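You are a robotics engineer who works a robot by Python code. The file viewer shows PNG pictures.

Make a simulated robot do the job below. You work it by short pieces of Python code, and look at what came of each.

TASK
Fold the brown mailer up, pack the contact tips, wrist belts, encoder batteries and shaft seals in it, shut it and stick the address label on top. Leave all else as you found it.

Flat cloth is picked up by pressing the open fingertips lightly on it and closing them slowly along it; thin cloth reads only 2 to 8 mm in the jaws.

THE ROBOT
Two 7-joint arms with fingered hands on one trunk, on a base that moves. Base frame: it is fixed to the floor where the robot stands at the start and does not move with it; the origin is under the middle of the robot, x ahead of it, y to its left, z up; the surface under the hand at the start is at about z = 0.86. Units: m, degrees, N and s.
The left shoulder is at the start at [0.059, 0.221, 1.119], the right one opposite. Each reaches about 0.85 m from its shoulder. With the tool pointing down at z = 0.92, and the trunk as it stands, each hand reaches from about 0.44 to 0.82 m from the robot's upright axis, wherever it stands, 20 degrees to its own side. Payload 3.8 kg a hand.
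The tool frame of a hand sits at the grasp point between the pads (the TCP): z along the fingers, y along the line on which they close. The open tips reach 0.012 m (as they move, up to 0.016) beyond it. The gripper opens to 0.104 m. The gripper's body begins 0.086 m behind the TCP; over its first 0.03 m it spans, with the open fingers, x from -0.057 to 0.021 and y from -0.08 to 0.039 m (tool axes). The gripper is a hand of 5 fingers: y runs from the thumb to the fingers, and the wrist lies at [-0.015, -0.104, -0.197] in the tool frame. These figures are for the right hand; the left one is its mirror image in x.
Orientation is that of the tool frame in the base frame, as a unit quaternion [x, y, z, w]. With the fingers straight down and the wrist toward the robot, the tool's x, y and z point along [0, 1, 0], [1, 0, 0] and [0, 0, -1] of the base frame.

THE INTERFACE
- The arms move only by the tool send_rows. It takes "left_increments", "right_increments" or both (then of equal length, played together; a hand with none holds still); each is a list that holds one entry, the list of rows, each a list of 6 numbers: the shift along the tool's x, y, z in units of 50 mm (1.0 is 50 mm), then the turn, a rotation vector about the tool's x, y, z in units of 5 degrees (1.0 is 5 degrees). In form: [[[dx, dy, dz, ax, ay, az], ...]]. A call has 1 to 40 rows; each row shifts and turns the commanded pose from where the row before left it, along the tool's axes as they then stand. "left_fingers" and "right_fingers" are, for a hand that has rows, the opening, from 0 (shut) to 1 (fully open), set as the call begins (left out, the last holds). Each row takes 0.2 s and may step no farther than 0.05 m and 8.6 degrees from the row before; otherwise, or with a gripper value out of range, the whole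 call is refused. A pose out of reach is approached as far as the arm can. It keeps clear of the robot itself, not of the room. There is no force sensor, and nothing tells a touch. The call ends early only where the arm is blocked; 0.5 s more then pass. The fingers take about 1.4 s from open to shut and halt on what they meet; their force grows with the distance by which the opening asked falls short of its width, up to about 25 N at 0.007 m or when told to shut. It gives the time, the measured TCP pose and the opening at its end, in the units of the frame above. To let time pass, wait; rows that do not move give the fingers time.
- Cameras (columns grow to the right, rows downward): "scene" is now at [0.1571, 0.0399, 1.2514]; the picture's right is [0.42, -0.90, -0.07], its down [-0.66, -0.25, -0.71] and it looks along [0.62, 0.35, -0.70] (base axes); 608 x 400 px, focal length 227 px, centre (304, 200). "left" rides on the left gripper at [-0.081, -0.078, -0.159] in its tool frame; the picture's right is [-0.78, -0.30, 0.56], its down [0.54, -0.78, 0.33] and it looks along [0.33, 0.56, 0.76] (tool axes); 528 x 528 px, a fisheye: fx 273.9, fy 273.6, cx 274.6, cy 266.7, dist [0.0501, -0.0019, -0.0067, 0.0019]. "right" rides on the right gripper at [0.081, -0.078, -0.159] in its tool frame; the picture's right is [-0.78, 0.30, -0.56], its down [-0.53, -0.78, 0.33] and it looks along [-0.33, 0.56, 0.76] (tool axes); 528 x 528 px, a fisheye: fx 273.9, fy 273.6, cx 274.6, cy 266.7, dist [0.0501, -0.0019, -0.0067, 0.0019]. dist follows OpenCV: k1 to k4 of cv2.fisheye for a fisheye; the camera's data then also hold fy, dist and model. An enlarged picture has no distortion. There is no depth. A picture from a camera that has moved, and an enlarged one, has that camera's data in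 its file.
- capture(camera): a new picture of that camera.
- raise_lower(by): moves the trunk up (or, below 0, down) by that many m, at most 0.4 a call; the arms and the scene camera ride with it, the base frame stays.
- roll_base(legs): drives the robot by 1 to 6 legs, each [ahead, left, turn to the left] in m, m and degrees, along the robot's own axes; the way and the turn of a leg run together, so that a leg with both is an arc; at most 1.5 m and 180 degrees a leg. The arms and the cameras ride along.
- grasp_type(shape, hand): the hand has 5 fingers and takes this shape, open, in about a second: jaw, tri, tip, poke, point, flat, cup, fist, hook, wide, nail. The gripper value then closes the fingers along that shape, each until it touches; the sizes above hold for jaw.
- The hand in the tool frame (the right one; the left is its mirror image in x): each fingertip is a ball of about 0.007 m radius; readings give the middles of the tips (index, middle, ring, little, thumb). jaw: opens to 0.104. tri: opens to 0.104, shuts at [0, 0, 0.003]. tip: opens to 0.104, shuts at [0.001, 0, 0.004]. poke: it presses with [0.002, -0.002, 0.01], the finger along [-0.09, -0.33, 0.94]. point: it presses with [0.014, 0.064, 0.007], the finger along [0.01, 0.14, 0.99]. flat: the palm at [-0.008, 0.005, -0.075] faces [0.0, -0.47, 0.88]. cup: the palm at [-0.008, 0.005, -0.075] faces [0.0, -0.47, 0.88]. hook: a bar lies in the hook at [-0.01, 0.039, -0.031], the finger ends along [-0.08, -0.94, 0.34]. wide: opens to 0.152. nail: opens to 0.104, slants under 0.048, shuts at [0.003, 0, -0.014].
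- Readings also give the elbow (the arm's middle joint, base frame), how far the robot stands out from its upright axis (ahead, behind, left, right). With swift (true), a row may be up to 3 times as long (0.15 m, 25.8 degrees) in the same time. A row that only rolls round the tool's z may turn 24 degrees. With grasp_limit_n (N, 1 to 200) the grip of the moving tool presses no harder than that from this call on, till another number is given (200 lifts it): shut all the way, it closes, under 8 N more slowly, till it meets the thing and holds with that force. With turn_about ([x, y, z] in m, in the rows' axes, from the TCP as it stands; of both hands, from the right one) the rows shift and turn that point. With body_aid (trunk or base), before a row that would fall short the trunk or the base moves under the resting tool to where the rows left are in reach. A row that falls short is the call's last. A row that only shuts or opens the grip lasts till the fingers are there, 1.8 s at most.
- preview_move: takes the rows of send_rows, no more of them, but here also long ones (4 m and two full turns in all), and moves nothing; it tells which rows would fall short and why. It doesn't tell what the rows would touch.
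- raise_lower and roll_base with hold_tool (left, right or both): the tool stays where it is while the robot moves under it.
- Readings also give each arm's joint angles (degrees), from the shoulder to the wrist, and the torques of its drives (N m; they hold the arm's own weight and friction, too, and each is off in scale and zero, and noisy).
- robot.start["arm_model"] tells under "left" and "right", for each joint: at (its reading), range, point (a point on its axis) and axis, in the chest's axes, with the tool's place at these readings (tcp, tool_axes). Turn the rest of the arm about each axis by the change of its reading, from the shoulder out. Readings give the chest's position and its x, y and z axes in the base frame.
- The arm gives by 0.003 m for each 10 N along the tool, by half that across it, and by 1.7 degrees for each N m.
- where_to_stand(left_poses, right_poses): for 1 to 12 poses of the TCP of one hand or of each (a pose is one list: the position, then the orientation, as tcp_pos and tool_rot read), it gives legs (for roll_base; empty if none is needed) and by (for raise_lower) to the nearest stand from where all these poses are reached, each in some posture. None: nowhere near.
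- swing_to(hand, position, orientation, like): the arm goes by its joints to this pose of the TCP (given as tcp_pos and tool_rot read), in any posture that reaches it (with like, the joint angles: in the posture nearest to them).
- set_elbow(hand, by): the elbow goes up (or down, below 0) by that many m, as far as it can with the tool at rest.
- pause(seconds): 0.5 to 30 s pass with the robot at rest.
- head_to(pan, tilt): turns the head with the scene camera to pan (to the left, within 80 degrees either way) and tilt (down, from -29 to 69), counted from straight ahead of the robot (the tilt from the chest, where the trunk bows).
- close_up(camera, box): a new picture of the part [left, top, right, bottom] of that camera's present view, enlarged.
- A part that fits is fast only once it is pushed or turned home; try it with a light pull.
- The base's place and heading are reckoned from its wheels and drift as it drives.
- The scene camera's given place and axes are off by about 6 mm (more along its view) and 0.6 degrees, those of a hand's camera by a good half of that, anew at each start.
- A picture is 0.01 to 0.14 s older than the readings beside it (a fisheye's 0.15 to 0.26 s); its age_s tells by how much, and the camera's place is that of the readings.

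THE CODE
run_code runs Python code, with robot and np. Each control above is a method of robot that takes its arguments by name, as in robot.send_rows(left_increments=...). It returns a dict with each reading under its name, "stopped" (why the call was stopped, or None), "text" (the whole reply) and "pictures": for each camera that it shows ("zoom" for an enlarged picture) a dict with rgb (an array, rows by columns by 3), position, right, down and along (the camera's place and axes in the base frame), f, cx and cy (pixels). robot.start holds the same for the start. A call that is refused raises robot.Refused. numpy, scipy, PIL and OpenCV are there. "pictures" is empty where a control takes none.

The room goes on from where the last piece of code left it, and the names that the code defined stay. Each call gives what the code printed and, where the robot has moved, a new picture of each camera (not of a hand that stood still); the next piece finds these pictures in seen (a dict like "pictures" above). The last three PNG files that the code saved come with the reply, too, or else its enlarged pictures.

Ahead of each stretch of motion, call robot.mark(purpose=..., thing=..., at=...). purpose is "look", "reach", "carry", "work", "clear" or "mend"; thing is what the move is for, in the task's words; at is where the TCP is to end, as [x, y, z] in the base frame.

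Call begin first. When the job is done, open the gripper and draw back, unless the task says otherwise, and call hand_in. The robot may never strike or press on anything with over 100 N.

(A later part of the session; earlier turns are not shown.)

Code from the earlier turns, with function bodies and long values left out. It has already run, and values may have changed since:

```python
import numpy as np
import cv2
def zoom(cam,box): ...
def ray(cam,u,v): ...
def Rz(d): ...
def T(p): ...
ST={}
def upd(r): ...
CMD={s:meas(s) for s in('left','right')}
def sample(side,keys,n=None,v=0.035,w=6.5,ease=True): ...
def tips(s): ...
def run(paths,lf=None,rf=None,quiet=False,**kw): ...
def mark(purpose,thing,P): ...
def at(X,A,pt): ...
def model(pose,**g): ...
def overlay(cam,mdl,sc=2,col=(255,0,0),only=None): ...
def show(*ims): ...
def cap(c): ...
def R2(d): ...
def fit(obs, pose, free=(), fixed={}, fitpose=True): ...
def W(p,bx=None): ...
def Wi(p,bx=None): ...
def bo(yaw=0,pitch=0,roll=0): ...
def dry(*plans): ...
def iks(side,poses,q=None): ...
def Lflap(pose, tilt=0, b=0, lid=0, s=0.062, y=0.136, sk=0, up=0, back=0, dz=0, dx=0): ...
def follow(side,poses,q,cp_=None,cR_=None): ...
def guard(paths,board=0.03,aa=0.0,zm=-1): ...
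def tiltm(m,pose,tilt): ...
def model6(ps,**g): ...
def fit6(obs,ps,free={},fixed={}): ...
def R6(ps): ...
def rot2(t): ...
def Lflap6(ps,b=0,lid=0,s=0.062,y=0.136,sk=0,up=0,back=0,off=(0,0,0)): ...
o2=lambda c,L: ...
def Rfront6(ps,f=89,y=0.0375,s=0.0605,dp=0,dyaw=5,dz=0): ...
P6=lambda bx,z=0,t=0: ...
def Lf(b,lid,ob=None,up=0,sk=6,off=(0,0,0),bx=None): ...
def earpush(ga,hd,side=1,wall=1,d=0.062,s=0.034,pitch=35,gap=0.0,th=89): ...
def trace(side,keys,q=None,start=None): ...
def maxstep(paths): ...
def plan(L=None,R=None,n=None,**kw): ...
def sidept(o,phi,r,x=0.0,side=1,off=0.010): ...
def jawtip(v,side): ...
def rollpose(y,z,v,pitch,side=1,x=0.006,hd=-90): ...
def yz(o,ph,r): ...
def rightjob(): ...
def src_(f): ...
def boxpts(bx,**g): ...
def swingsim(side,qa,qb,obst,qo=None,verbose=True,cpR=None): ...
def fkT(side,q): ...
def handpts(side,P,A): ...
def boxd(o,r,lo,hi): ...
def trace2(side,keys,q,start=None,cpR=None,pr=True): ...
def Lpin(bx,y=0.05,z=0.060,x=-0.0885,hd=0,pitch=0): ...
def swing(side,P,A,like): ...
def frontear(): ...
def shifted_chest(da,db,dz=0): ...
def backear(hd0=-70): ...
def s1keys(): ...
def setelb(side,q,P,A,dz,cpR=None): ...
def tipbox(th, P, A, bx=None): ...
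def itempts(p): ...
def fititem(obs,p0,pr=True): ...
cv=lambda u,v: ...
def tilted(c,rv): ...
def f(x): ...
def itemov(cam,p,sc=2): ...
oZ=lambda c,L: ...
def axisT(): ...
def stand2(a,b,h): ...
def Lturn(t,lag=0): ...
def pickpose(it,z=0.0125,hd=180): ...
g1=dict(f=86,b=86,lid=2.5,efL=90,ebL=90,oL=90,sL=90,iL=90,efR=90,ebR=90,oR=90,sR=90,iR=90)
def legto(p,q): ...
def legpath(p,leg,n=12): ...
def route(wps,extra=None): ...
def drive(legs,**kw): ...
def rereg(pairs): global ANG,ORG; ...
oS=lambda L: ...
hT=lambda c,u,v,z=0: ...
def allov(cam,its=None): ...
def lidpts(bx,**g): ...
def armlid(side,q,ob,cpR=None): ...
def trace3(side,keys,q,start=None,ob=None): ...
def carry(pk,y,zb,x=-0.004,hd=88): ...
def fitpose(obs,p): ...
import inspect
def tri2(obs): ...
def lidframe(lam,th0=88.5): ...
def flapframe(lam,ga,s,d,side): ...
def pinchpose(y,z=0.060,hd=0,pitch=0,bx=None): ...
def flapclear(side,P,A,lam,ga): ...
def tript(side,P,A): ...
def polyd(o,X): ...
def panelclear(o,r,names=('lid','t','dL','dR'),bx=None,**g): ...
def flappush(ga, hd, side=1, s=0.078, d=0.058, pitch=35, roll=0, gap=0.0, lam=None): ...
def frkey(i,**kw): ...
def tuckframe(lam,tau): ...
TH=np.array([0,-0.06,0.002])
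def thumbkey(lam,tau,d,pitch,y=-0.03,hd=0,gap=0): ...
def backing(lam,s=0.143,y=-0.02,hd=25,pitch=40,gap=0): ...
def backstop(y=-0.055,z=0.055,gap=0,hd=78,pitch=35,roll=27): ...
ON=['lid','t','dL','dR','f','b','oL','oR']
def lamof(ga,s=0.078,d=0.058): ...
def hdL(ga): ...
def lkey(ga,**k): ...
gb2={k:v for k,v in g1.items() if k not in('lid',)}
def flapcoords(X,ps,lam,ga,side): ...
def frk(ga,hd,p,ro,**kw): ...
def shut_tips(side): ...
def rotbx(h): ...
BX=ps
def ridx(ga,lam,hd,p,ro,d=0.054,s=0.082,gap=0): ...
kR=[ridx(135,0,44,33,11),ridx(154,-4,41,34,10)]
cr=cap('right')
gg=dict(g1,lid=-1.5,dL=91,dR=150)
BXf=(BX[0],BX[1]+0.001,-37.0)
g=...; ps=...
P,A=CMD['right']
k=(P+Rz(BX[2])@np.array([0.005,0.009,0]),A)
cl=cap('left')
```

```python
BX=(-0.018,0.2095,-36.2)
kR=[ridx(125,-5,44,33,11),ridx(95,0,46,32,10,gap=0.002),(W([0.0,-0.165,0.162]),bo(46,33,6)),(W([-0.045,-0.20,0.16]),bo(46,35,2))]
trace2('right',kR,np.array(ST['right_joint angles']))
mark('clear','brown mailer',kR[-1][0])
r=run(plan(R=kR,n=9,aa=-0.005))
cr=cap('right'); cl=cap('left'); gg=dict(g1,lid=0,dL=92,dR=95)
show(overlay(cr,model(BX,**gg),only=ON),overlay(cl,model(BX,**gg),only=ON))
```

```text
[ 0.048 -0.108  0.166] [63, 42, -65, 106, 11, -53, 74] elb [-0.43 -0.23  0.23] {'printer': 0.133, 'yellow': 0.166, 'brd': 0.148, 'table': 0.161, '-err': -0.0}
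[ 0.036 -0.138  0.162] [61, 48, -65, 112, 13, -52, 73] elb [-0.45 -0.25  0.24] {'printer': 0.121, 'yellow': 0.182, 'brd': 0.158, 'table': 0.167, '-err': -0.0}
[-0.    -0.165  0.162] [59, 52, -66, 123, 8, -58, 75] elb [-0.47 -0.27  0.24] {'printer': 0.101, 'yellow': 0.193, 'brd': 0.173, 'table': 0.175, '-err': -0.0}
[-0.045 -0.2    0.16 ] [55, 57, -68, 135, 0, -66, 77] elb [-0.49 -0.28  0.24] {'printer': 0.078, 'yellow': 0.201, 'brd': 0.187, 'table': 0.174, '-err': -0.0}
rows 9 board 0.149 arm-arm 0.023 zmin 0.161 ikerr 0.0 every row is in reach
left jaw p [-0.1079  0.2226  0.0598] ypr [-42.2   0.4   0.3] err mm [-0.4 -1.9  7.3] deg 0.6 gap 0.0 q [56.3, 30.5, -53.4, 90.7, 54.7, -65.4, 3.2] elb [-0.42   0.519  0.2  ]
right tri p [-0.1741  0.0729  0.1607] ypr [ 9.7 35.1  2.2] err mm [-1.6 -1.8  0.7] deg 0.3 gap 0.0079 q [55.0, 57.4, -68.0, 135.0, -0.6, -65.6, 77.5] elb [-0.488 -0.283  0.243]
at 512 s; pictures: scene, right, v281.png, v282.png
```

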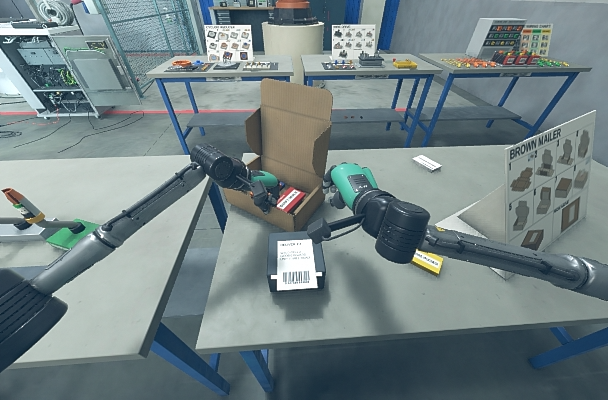

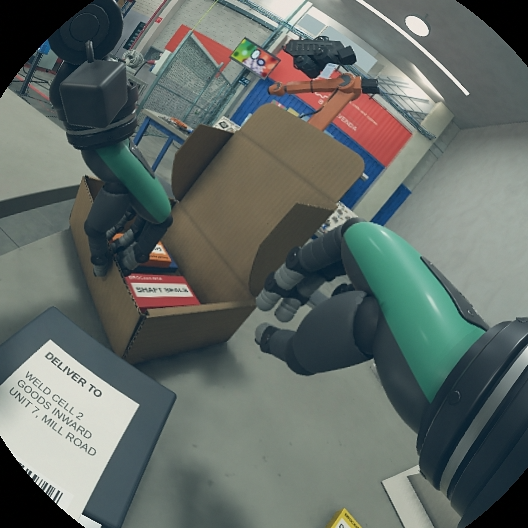

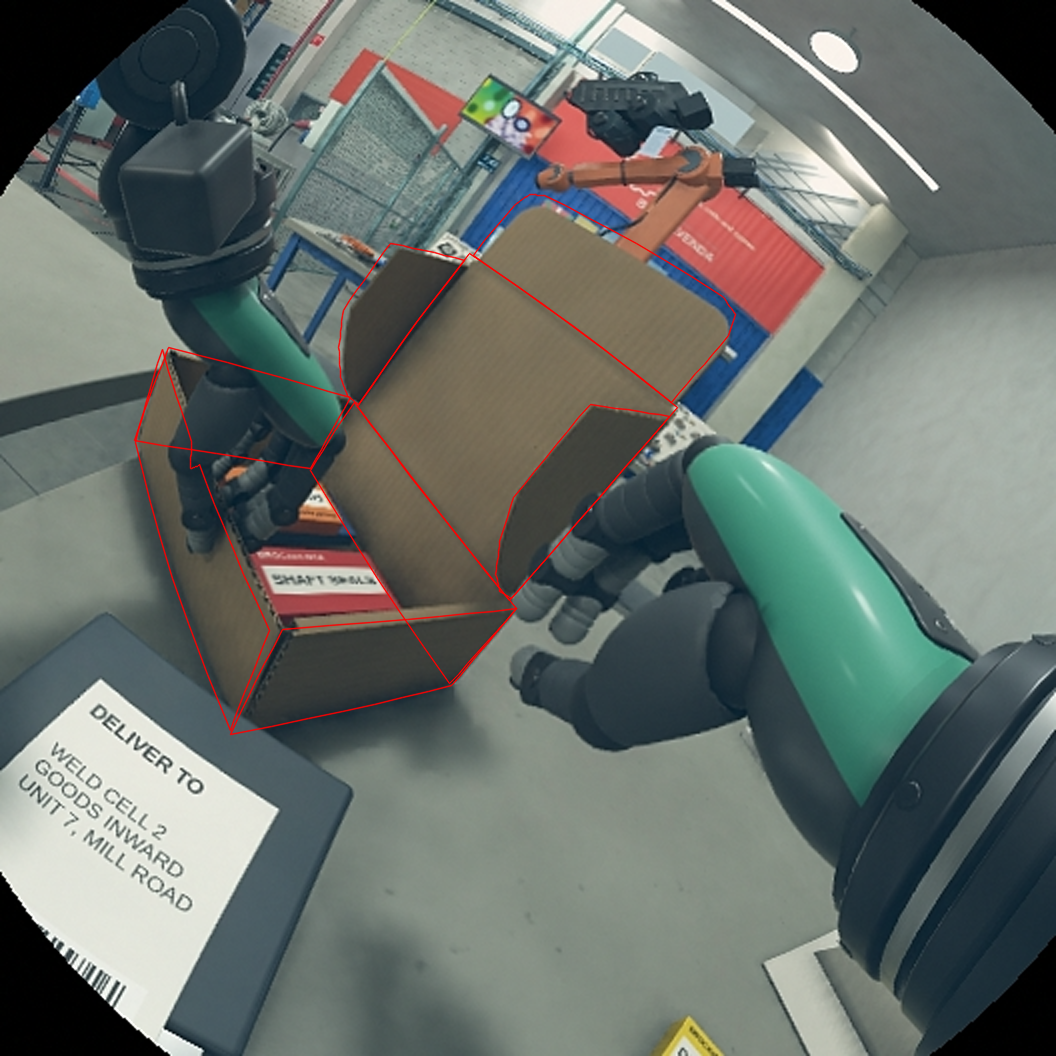

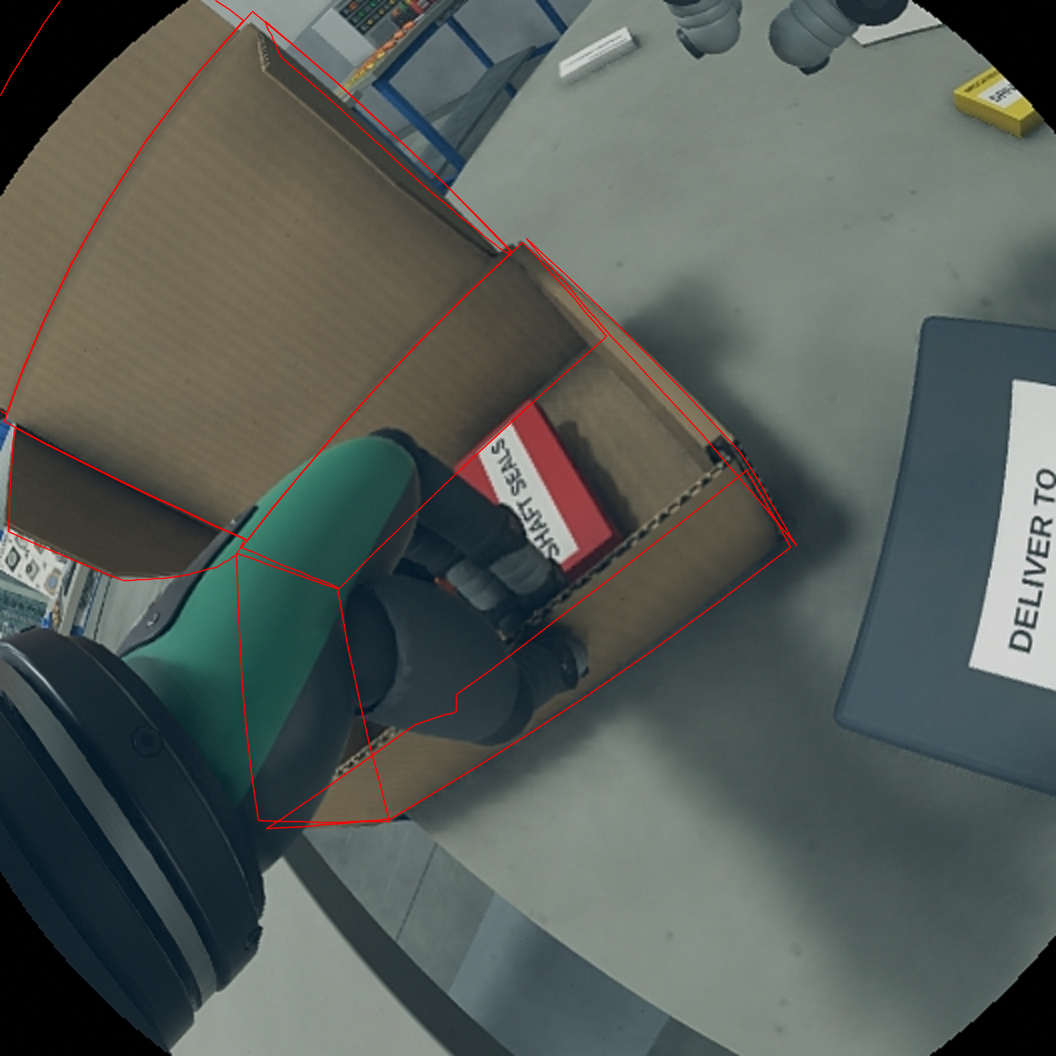

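```python
ps,g=fit(o2(cl,[('dR',5,265,68),('dL',5,10,528),('dR',0,503,251),('f',6,732,460)])+o2(cr,[('dR',5,592,407),('dL',5,398,247),('lid',2,470,260),('f',6,283,630),('f',2,168,352),('dR',0,512,598)]),BX,{'lid':0,'dR':97,'dL':92},fixed=gb2)
BX=ps; GE=dict(g)
HJ=[([0,-0.06,0.002],0.007),([0,-0.058,-0.02],0.0095),([0,-0.052,-0.045],0.015),([0,-0.047,-0.07],0.02),([0,-0.04,-0.095],0.024)]+[([x,y,z],r) for x in(0.008,-0.011,-0.029,-0.045) for y,z,r in((0.059,0.003,0.007),(0.064,-0.02,0.009),(0.06,-0.045,0.01),(0.04,-0.07,0.012))]+[([-0.015,0.0,-0.095],0.03),([-0.015,-0.045,-0.125],0.04),([-0.015,-0.104,-0.197],0.05),([0.081,-0.078,-0.159],0.035)]
def hpts(H,side,P,A):
    sg=1 if side=='right' else -1
    return np.array([P+A@(np.array(p)*[sg,1,1]) for p,r in H]),np.array([r for p,r in H])
lam0=g['lid']-2.5; YT=-0.035
def edgekey(lam,pitch,t=0.012,gap=0.0,y=YT):
    K,et,nt=tuckframe(lam,0); E=K+0.0745*et-0.003*nt; p=np.radians(pitch)
    return at(W(E+(0.009+gap)*np.array([np.cos(p),0,np.sin(p)])+t*np.array([np.sin(p),0,-np.cos(p)])+[0,y,0]),bo(0,pitch,0),TH)
P0,A0=CMD['left']
kL=[(P0+[0,0,0.04],A0),(W([-0.08,-0.035,0.16]),bo(-3,10)),(W([0.0,-0.035,0.32]),bo(0,30)),edgekey(lam0,42,t=-0.028,gap=0.002),edgekey(lam0,42,t=0.014,gap=0.007)]
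qE=trace2('left',kL,np.array(ST['left_joint angles']))
pL=sample('left',kL); print(len(pL),[round(panelclear(*hpts(HJ,'left',*k),**{k_:g[k_] for k_ in('lid','dL','dR')})*1000) for k in pL])
kT=[edgekey(lam0,42,t=0.014),edgekey(8,34,t=0.013),thumbkey(20,0,0.064,22,y=YT),thumbkey(20,40,0.060,20,y=YT),thumbkey(20,76,0.056,20,y=YT),thumbkey(30,96,0.053,20,y=YT),thumbkey(48,100,0.05,20,y=YT),thumbkey(66,101,0.047,20,y=YT)]
qE2=trace2('left',kT,qE,start=kL[-1])
bk=lambda **k:backing(20,y=-0.02,hd=32,pitch=41,**k)
kR=[(W([-0.06,-0.13,0.15]),bo(40,38)),bk()]
qB=trace2('right',kR,np.array(ST['right_joint angles']))
print(np.round(Wi(bk()[0]),3))
```

```text
pose [ -0.0131   0.2076 -35.8022] {'f': 86.0, 'b': 86.0, 'efL': 90.0, 'ebL': 90.0, 'oL': 90.0, 'sL': 90.0, 'iL': 90.0, 'efR': 90.0, 'ebR': 90.0, 'oR': 90.0, 'sR': 90.0, 'iR': 90.0, 'lid': -0.8, 'dR': 97.4, 'dL': 91.8} res mm [2.  1.9 1.2 0.5 2.5 2.1 4.5 1.2 1.  2.3]
[-0.086 -0.042  0.092] [59, 30, -52, 92, 57, -70, 4] elb [-0.41  0.52  0.21] {'printer': 0.067, 'yellow': 0.327, 'brd': 0.448, 'table': 0.097, '-err': -0.0}
[-0.08  -0.035  0.16 ] [60, 34, -47, 99, 55, -67, 9] elb [-0.42  0.53  0.22] {'printer': 0.091, 'yellow': 0.34, 'brd': 0.452, 'table': 0.144, '-err': -0.0}
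[ 0.    -0.035  0.32 ] [71, 24, -42, 91, 50, -60, 12] elb [-0.38  0.49  0.26] {'printer': 0.161, 'yellow': 0.378, 'brd': 0.446, 'table': 0.217, '-err': -0.0}
[ 0.146 -0.035  0.392] [89, -1, -42, 43, 55, -37, -7] elb [-0.35  0.37  0.34] {'printer': 0.231, 'yellow': 0.448, 'brd': 0.408, 'table': 0.225, '-err': -0.0}
[ 0.178 -0.035  0.364] [98, -13, -35, 13, 69, -29, -32] elb [-0.36  0.31  0.39] {'printer': 0.235, 'yellow': 0.447, 'brd': 0.385, 'table': 0.276, '-err': -0.0}
16 [75, 68, 67, 71, 73, 71, 81, 72, 57, 52, 64, 63, 38, 24, 14, 11]
[ 0.173 -0.035  0.36 ] [92, -8, -39, 26, 63, -31, -21] elb [-0.35  0.33  0.36] {'printer': 0.235, 'yellow': 0.443, 'brd': 0.384, 'table': 0.288, '-err': -0.0}
[ 0.13  -0.035  0.352] [87, 2, -44, 47, 54, -45, -4] elb [-0.35  0.38  0.33] {'printer': 0.23, 'yellow': 0.447, 'brd': 0.389, 'table': 0.263, '-err': -0.0}
[ 0.082 -0.035  0.329] [87, 7, -46, 56, 55, -60, 1] elb [-0.35  0.4   0.33] {'printer': 0.234, 'yellow': 0.444, 'brd': 0.406, 'table': 0.262, '-err': -0.0}
[ 0.048 -0.035  0.303] [81, 13, -47, 69, 54, -64, 6] elb [-0.35  0.44  0.3 ] {'printer': 0.242, 'yellow': 0.425, 'brd': 0.417, 'table': 0.242, '-err': -0.0}
[ 0.037 -0.035  0.268] [76, 16, -47, 75, 52, -62, 8] elb [-0.36  0.45  0.28] {'printer': 0.239, 'yellow': 0.404, 'brd': 0.416, 'table': 0.223, '-err': -0.0}
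[ 0.018 -0.035  0.229] [70, 21, -48, 82, 51, -60, 9] elb [-0.38  0.47  0.25] {'printer': 0.22, 'yellow': 0.382, 'brd': 0.416, 'table': 0.207, '-err': -0.0}
[-0.01  -0.035  0.183] [63, 26, -48, 90, 48, -57, 11] elb [-0.4   0.5   0.22] {'printer': 0.169, 'yellow': 0.363, 'brd': 0.419, 'table': 0.196, '-err': -0.0}
[-0.025 -0.035  0.134] [56, 29, -49, 93, 46, -52, 12] elb [-0.42  0.51  0.2 ] {'printer': 0.125, 'yellow': 0.347, 'brd': 0.428, 'table': 0.16, '-err': -0.0}
[-0.06 -0.13  0.15] [57, 37, -73, 122, -11, -77, 77] elb [-0.43 -0.21  0.2 ] {'printer': 0.074, 'yellow': 0.151, 'brd': 0.151, 'table': 0.133, '-err': -0.0}
[-0.024 -0.047  0.133] [60, 19, -74, 96, -18, -77, 81] elb [-0.4  -0.12  0.19] {'printer': 0.073, 'yellow': 0.124, 'brd': 0.15, 'table': 0.123, '-err': -0.0}
[-0.024 -0.047  0.133]
at 512 s; pictures: none, as the robot has not moved
```

```python
P0,A0=CMD['left']
kL=[(P0+[0,0,0.045],A0),(W([-0.08,-0.035,0.17]),bo(-3,12)),(W([-0.01,-0.035,0.32]),bo(0,34)),edgekey(lam0,48,t=-0.026,gap=0.003),edgekey(lam0,48,t=0.014,gap=0.005)]
pL=sample('left',kL,n=19); pR=sample('right',kR,n=9)
pR=[CMD['right']]*8+pR+[pR[-1]]*2
p=guard({'left':pL,'right':pR},aa=-0.05)
print([round(panelclear(*hpts(HJ,'left',*k),**{k_:GE[k_] for k_ in('lid','dL','dR')})*1000) for k in pL])
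print([round(panelclear(*tript('right',*k),names=('lid','dR','oR','f'),**{k_:GE[k_] for k_ in('lid','dL','dR')})*1000) for k in pR])
print([np.round(Wi(k[0]+k[1]@TH),3).tolist() for k in pL[-7:]])
q=trace2('left',kL,np.array(ST['left_joint angles']))
```

```text
rows 19 board 0.15 arm-arm 0.08 zmin 0.107 ikerr 0.0 every row is in reach
[77, 69, 68, 68, 72, 74, 73, 80, 87, 74, 66, 63, 70, 73, 49, 31, 20, 12, 9]
[111, 111, 111, 111, 111, 111, 111, 111, 101, 88, 75, 63, 55, 54, 47, 39, 33, 33, 33]
[[0.003, -0.035, 0.323], [0.032, -0.035, 0.335], [0.059, -0.035, 0.344], [0.083, -0.035, 0.348], [0.103, -0.035, 0.349], [0.119, -0.035, 0.34], [0.134, -0.035, 0.323]]
[-0.086 -0.042  0.098] [60, 30, -52, 92, 57, -70, 4] elb [-0.41  0.52  0.21] {'printer': 0.068, 'yellow': 0.327, 'brd': 0.448, 'table': 0.099, '-err': -0.0}
[-0.08  -0.035  0.17 ] [59, 35, -46, 100, 55, -66, 10] elb [-0.42  0.54  0.22] {'printer': 0.094, 'yellow': 0.342, 'brd': 0.453, 'table': 0.15, '-err': -0.0}
[-0.01  -0.035  0.32 ] [67, 27, -41, 96, 49, -56, 14] elb [-0.39  0.5   0.25] {'printer': 0.165, 'yellow': 0.382, 'brd': 0.449, 'table': 0.219, '-err': -0.0}
[ 0.141 -0.035  0.395] [84, 3, -42, 52, 52, -32, -3] elb [-0.35  0.38  0.32] {'printer': 0.223, 'yellow': 0.448, 'brd': 0.406, 'table': 0.216, '-err': -0.0}
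[ 0.172 -0.035  0.369] [87, -4, -42, 36, 62, -26, -17] elb [-0.35  0.35  0.33] {'printer': 0.219, 'yellow': 0.437, 'brd': 0.384, 'table': 0.25, '-err': -0.0}
at 512 s; pictures: scene
```

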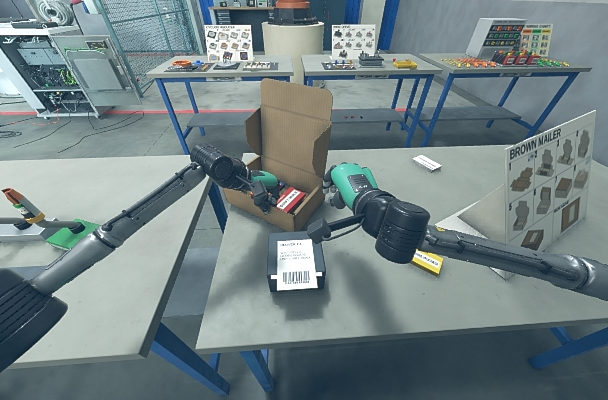

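```python
mark('reach','brown mailer',kL[-1][0])
Ph=(P0+[0,0,0.008],A0)
pL2=[Ph,Ph]+pL[1:]; pR2=[CMD['right']]+pR
pL2[2]=(P0+[0,0,0.02],A0)
r=run(guard({'left':pL2,'right':pR2}),lf=1.0)
r=upd(robot.grasp_type(shape='flat',hand='right')); r=upd(robot.pause(seconds=0.5))
print(ST['right_fingertips']); print(np.round([Wi(x) for x in tips('right')],3)); print(np.round([Wi(x) for x in tips('left')],3))
cr=cap('right'); cl=cap('left'); c=cap('scene')
show(overlay(cr,model(BX,**GE),only=ON),overlay(cl,model(BX,**GE),only=ON),overlay(zoom('scene',[180,20,420,260]),model(BX,**GE),only=ON))
```

```text
rows 20 board 0.15 arm-arm 0.08 zmin 0.095 ikerr 0.0 every row is in reach
left jaw p [0.1049 0.0766 0.3687] ypr [-36.1  47.8   0.1] err mm [-1.2 -1.8 -0.7] deg 0.4 gap 0.0988 q [87.6, -3.1, -44.7, 37.7, 61.9, -25.6, -13.9] elb [-0.348  0.357  0.332]
right tri p [-0.0587  0.1835  0.1317] ypr [-3.8 41.1 -0.1] err mm [ 1.   0.1 -0.8] deg 0.1 gap 0.0079 q [60.8, 19.3, -74.8, 96.9, -17.7, -77.4, 81.0] elb [-0.395 -0.12   0.194]
[[0.0118, 0.0956, -0.025], [-0.0118, 0.1062, -0.0189], [-0.032, 0.0978, -0.0237], [-0.0553, 0.0758, -0.0367], [0.0408, 0.0566, -0.0468]]
[[ 0.018 -0.007  0.214]
 [ 0.041 -0.02   0.217]
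 [ 0.043 -0.042  0.215]
 [ 0.035 -0.075  0.21 ]
 [-0.034 -0.005  0.205]]
[[ 0.212 -0.044  0.409]
 [ 0.213 -0.027  0.409]
 [ 0.21  -0.011  0.411]
 [ 0.196  0.005  0.423]
 [ 0.133 -0.037  0.322]]
at 518 s; pictures: scene, right, left, v283.png, v284.png, v285.png
```

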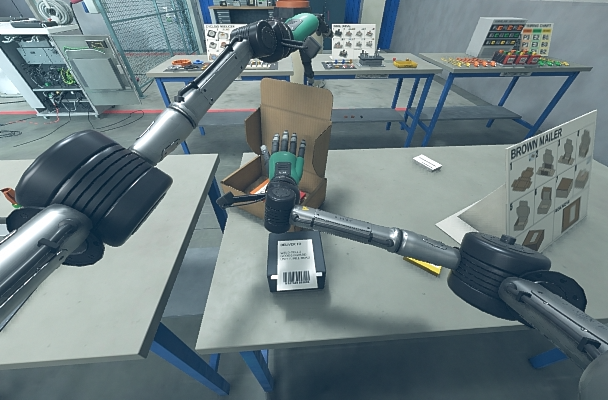

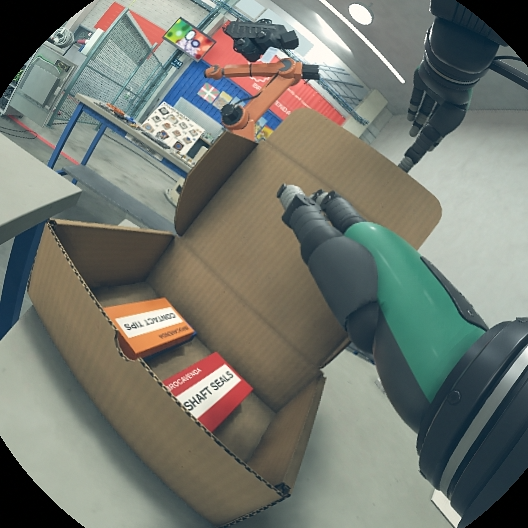

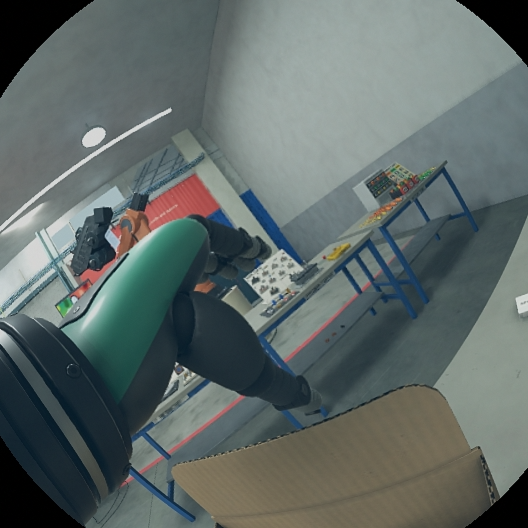

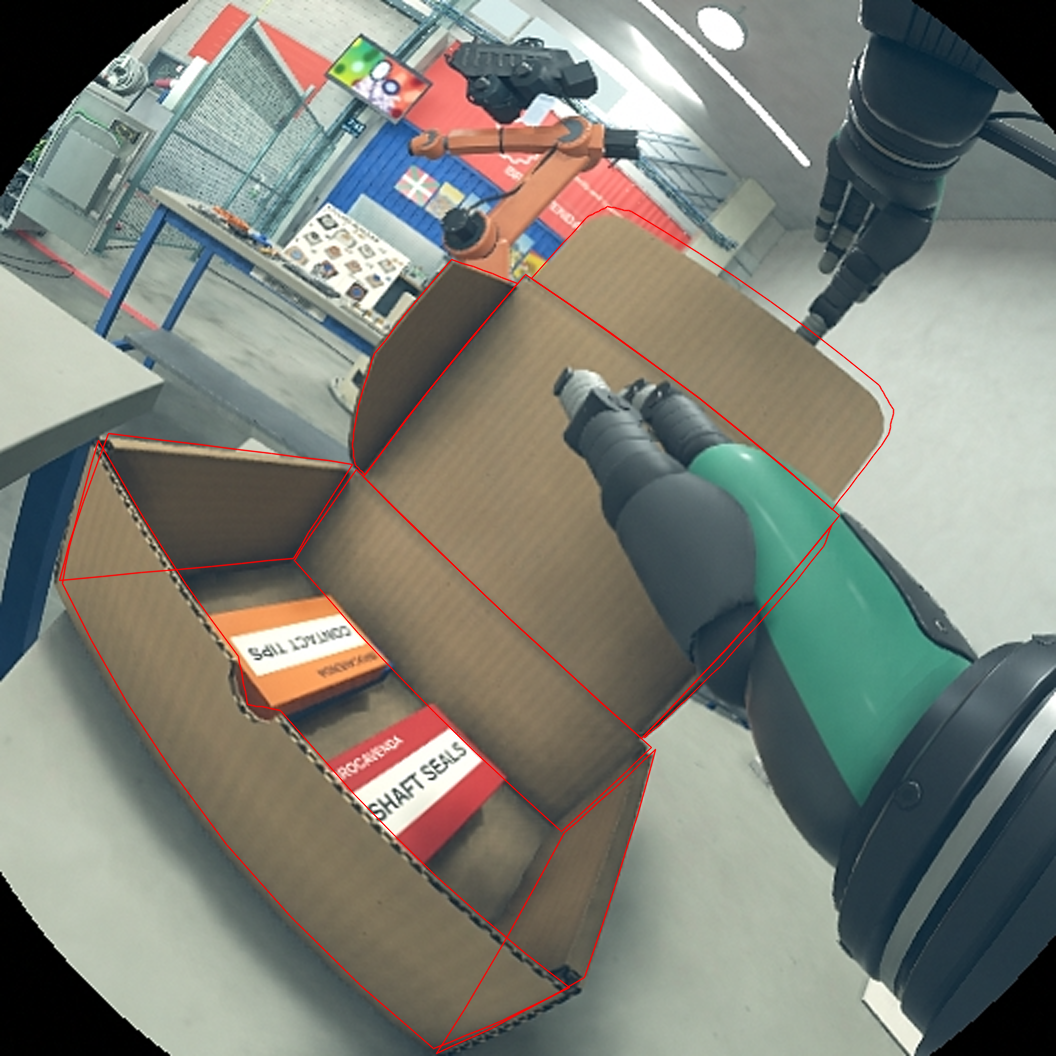

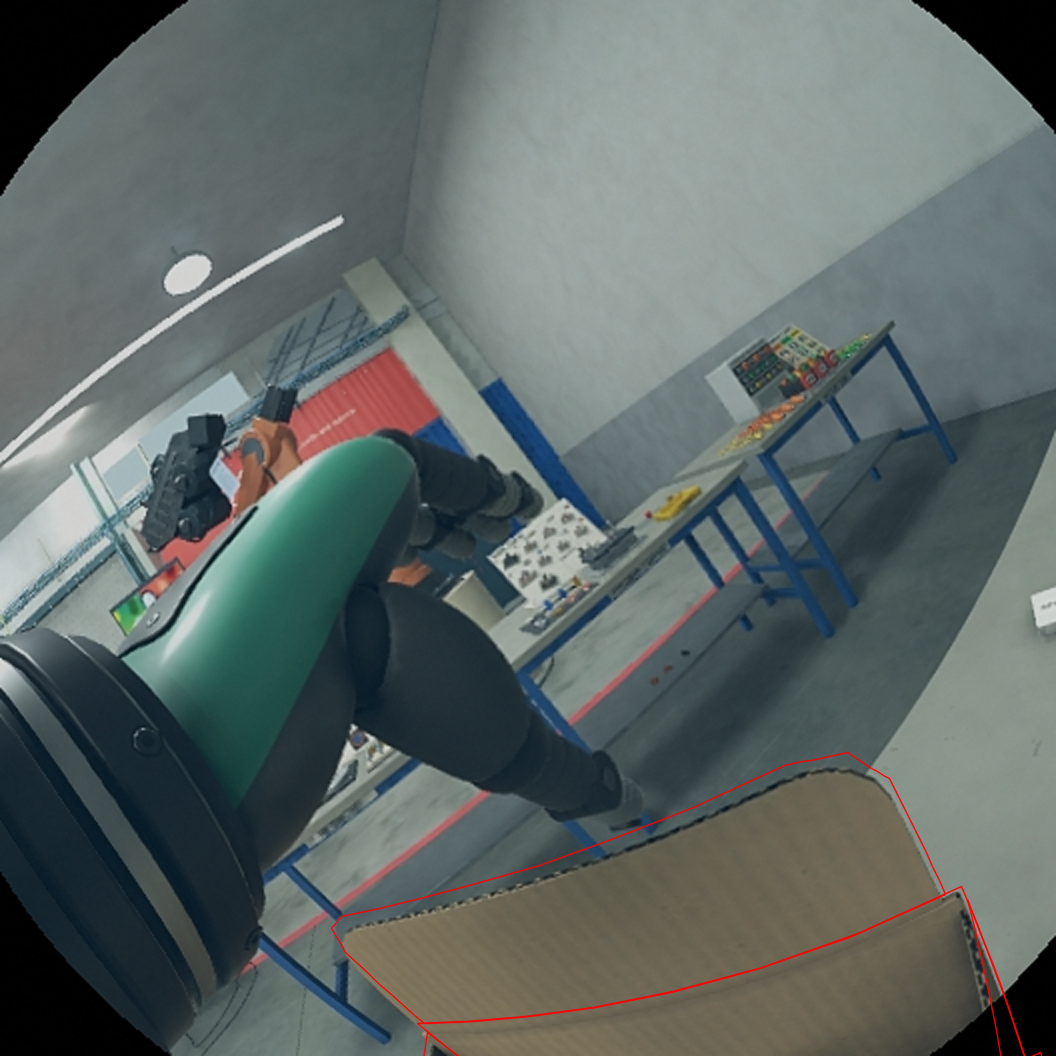

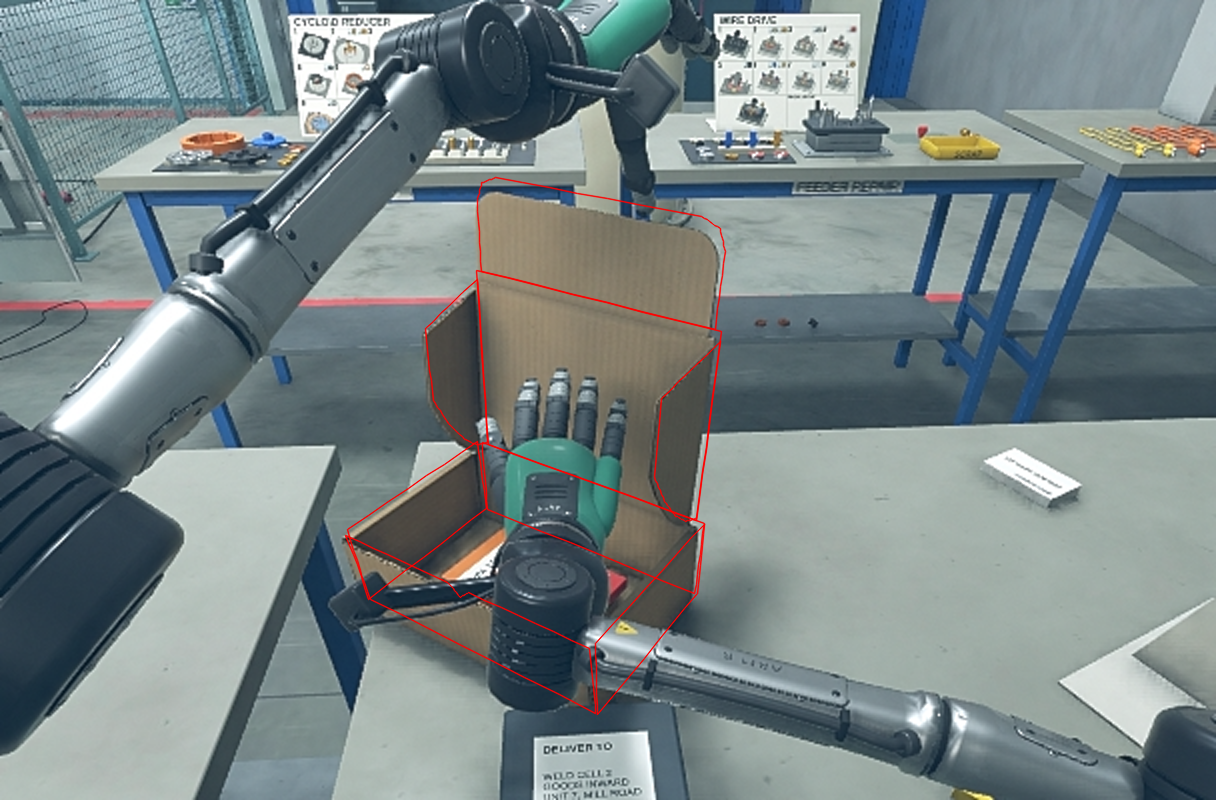

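```python
def onlid(cam,u,v,lam):
    H,es,nw=lidframe(lam); p=Wi(T(cam['position'])); d=Wi(T(np.array(cam['position'])+ray(cam,u/2,v/2)))-p
    t=((H-p)@nw)/(d@nw); X=p+t*d; return np.round([(X-H)@es,X[1]],4)
zl=zoom('left',[230,370,370,510]); zr_=zoom('right',[340,110,460,230])
show(cv2.resize(zl['rgb'],None,fx=2,fy=2,interpolation=cv2.INTER_CUBIC),cv2.resize(zr_['rgb'],None,fx=2,fy=2,interpolation=cv2.INTER_CUBIC))
for lam in(lam0,lam0-1.5):
    print([onlid(cl,u,v,lam) for u,v in((450,908),(600,863),(760,789),(650,1000),(958,896))],[onlid(cr,u,v,lam) for u,v in((700,265),(810,342),(528,279),(838,513))])
```

```text
[array([0.2339, 0.0326]), array([ 0.2345, -0.0312]), array([ 0.2376, -0.0833]), array([ 0.1645, -0.0064]), array([ 0.1628, -0.1162])] [array([0.2345, 0.0342]), array([ 0.2352, -0.0454]), array([0.165 , 0.1148]), array([ 0.167, -0.117])]
[array([0.2294, 0.0403]), array([ 0.2301, -0.0267]), array([ 0.2332, -0.0815]), array([ 0.159 , -0.0025]), array([ 0.1572, -0.1161])] [array([0.2375, 0.0362]), array([ 0.2382, -0.045 ]), array([0.166 , 0.1173]), array([ 0.1682, -0.1177])]
at 518 s; pictures: v286.png, v287.png
```

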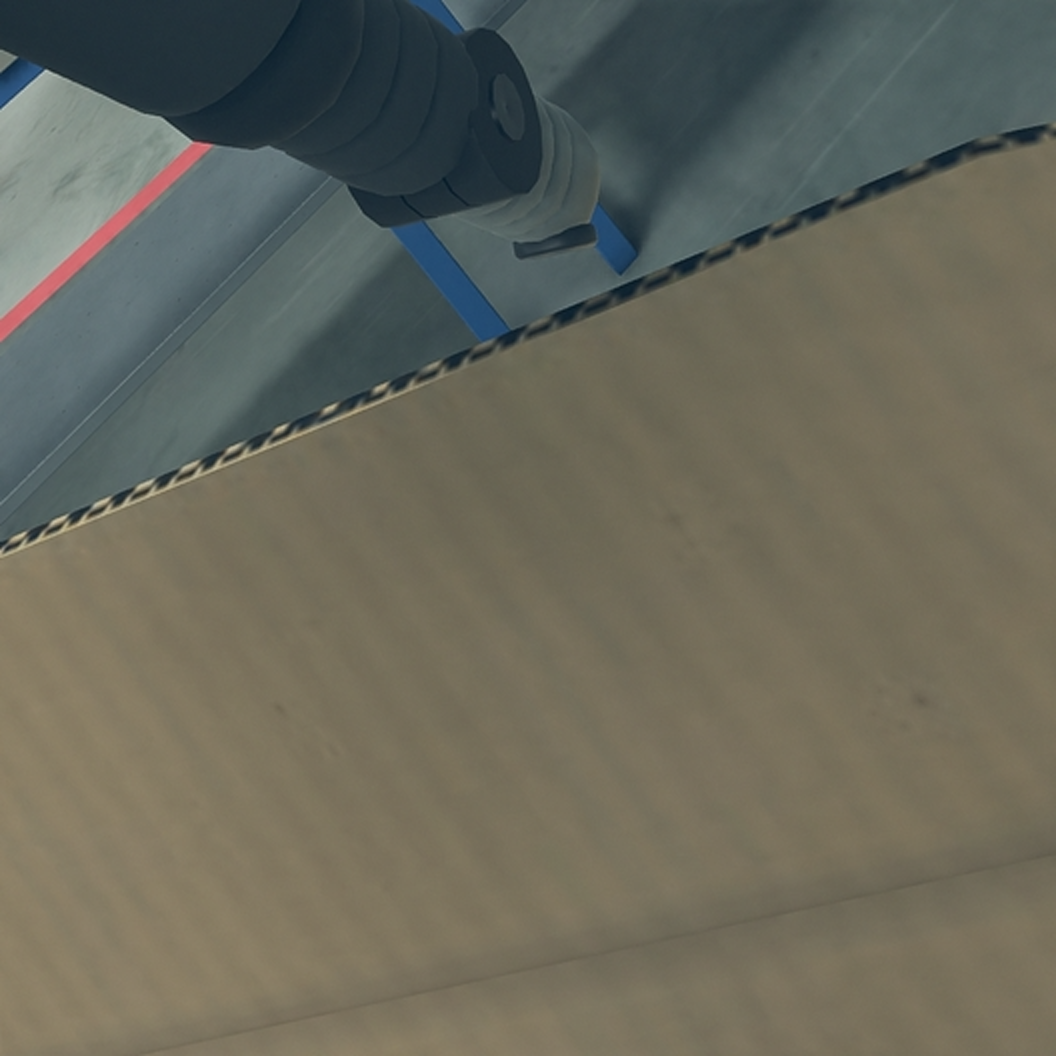

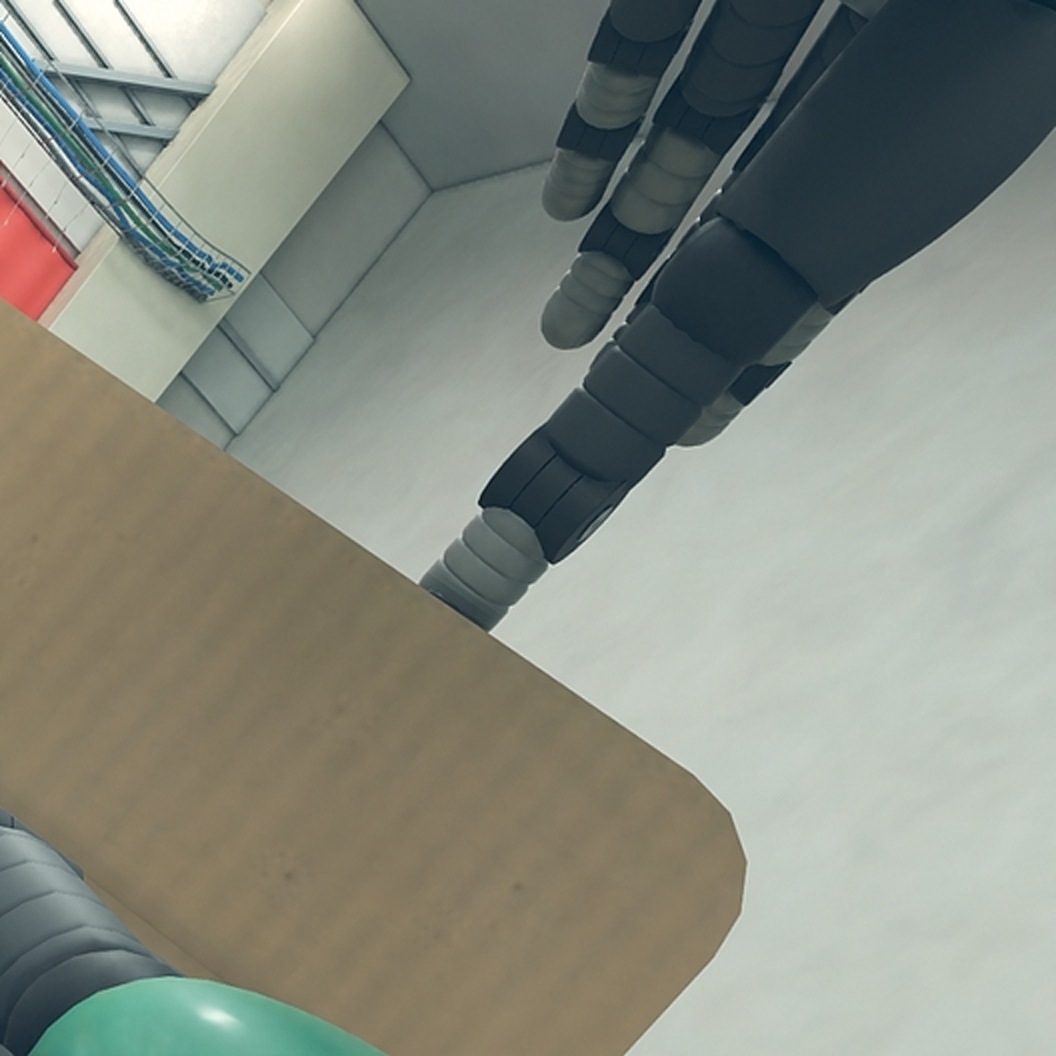

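```python
src=inspect.getsource(model).replace('L0+0.1665','L0+0.1655').replace('L1+0.0745','L1+0.070').replace('L1+0.069','L1+0.065').replace('L1+0.055','L1+0.051')
exec(src)
def tuckframe(lam,tau):
    H,es,nw=lidframe(lam); t=np.radians(tau); K=H+0.1655*es
    return K,np.cos(t)*es+np.sin(t)*nw,np.cos(t)*nw-np.sin(t)*es
def edgekey(lam,pitch,t=0.012,gap=0.0,y=YT):
    K,et,nt=tuckframe(lam,0); E=K+0.070*et-0.003*nt; p=np.radians(pitch)
    return at(W(E+(0.009+gap)*np.array([np.cos(p),0,np.sin(p)])+t*np.array([np.sin(p),0,-np.cos(p)])+[0,y,0]),bo(0,pitch,0),TH)
kT=[edgekey(lam0,46,t=0.015),edgekey(8,35,t=0.014),thumbkey(19,0,0.059,23,y=YT,gap=0.001),thumbkey(19,15,0.058,20,y=YT,gap=0.001),thumbkey(19,35,0.057,20,y=YT,gap=0.001)]
print([np.round(Wi(k[0]+k[1]@TH),3).tolist() for k in [CMD['left']]+kT])
mark('work','brown mailer',kT[-1][0])
r=run(plan(L=kT,n=12))
cr=cap('right'); cl=cap('left'); gg=dict(GE,lid=21.5,t=35)
show(overlay(cr,model(BX,**gg),only=ON),overlay(cl,model(BX,**gg),only=ON),overlay(zoom('scene',[180,20,420,260]),model(BX,**gg),only=ON))
print(np.round([Wi(x) for x in tips('right')],3)); print(np.round([Wi(x) for x in tips('left')],3))
```

```text
[[0.134, -0.035, 0.323], [0.13, -0.035, 0.313], [0.082, -0.035, 0.311], [0.034, -0.035, 0.3], [0.019, -0.035, 0.295], [0.002, -0.035, 0.284]]
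rows 12 board 0.381 arm-arm 0.087 zmin 0.243 ikerr 0.0 every row is in reach
left jaw p [0.0121 0.1443 0.3061] ypr [-35.8  20.    0. ] err mm [-1.3 -0.9 -0.1] deg 0.1 gap 0.1 q [85.4, 13.8, -53.3, 66.2, 58.4, -60.0, 7.5] elb [-0.349  0.44   0.32 ]
right flat p [-0.0614  0.1857  0.1302] ypr [-3.6 41.4 -0.4] err mm [-1.7  2.3 -2.3] deg 0.6 gap 0.0962 q [60.5, 19.2, -75.4, 96.8, -18.5, -77.2, 81.4] elb [-0.394 -0.12   0.196]
[[ 0.014 -0.006  0.212]
 [ 0.034 -0.017  0.213]
 [ 0.038 -0.042  0.21 ]
 [ 0.029 -0.075  0.208]
 [-0.039 -0.005  0.202]]
[[ 0.113 -0.043  0.323]
 [ 0.113 -0.025  0.323]
 [ 0.112 -0.009  0.327]
 [ 0.105  0.006  0.344]
 [ 0.007 -0.036  0.284]]
at 521 s; pictures: scene, left, v288.png, v289.png, v290.png
```

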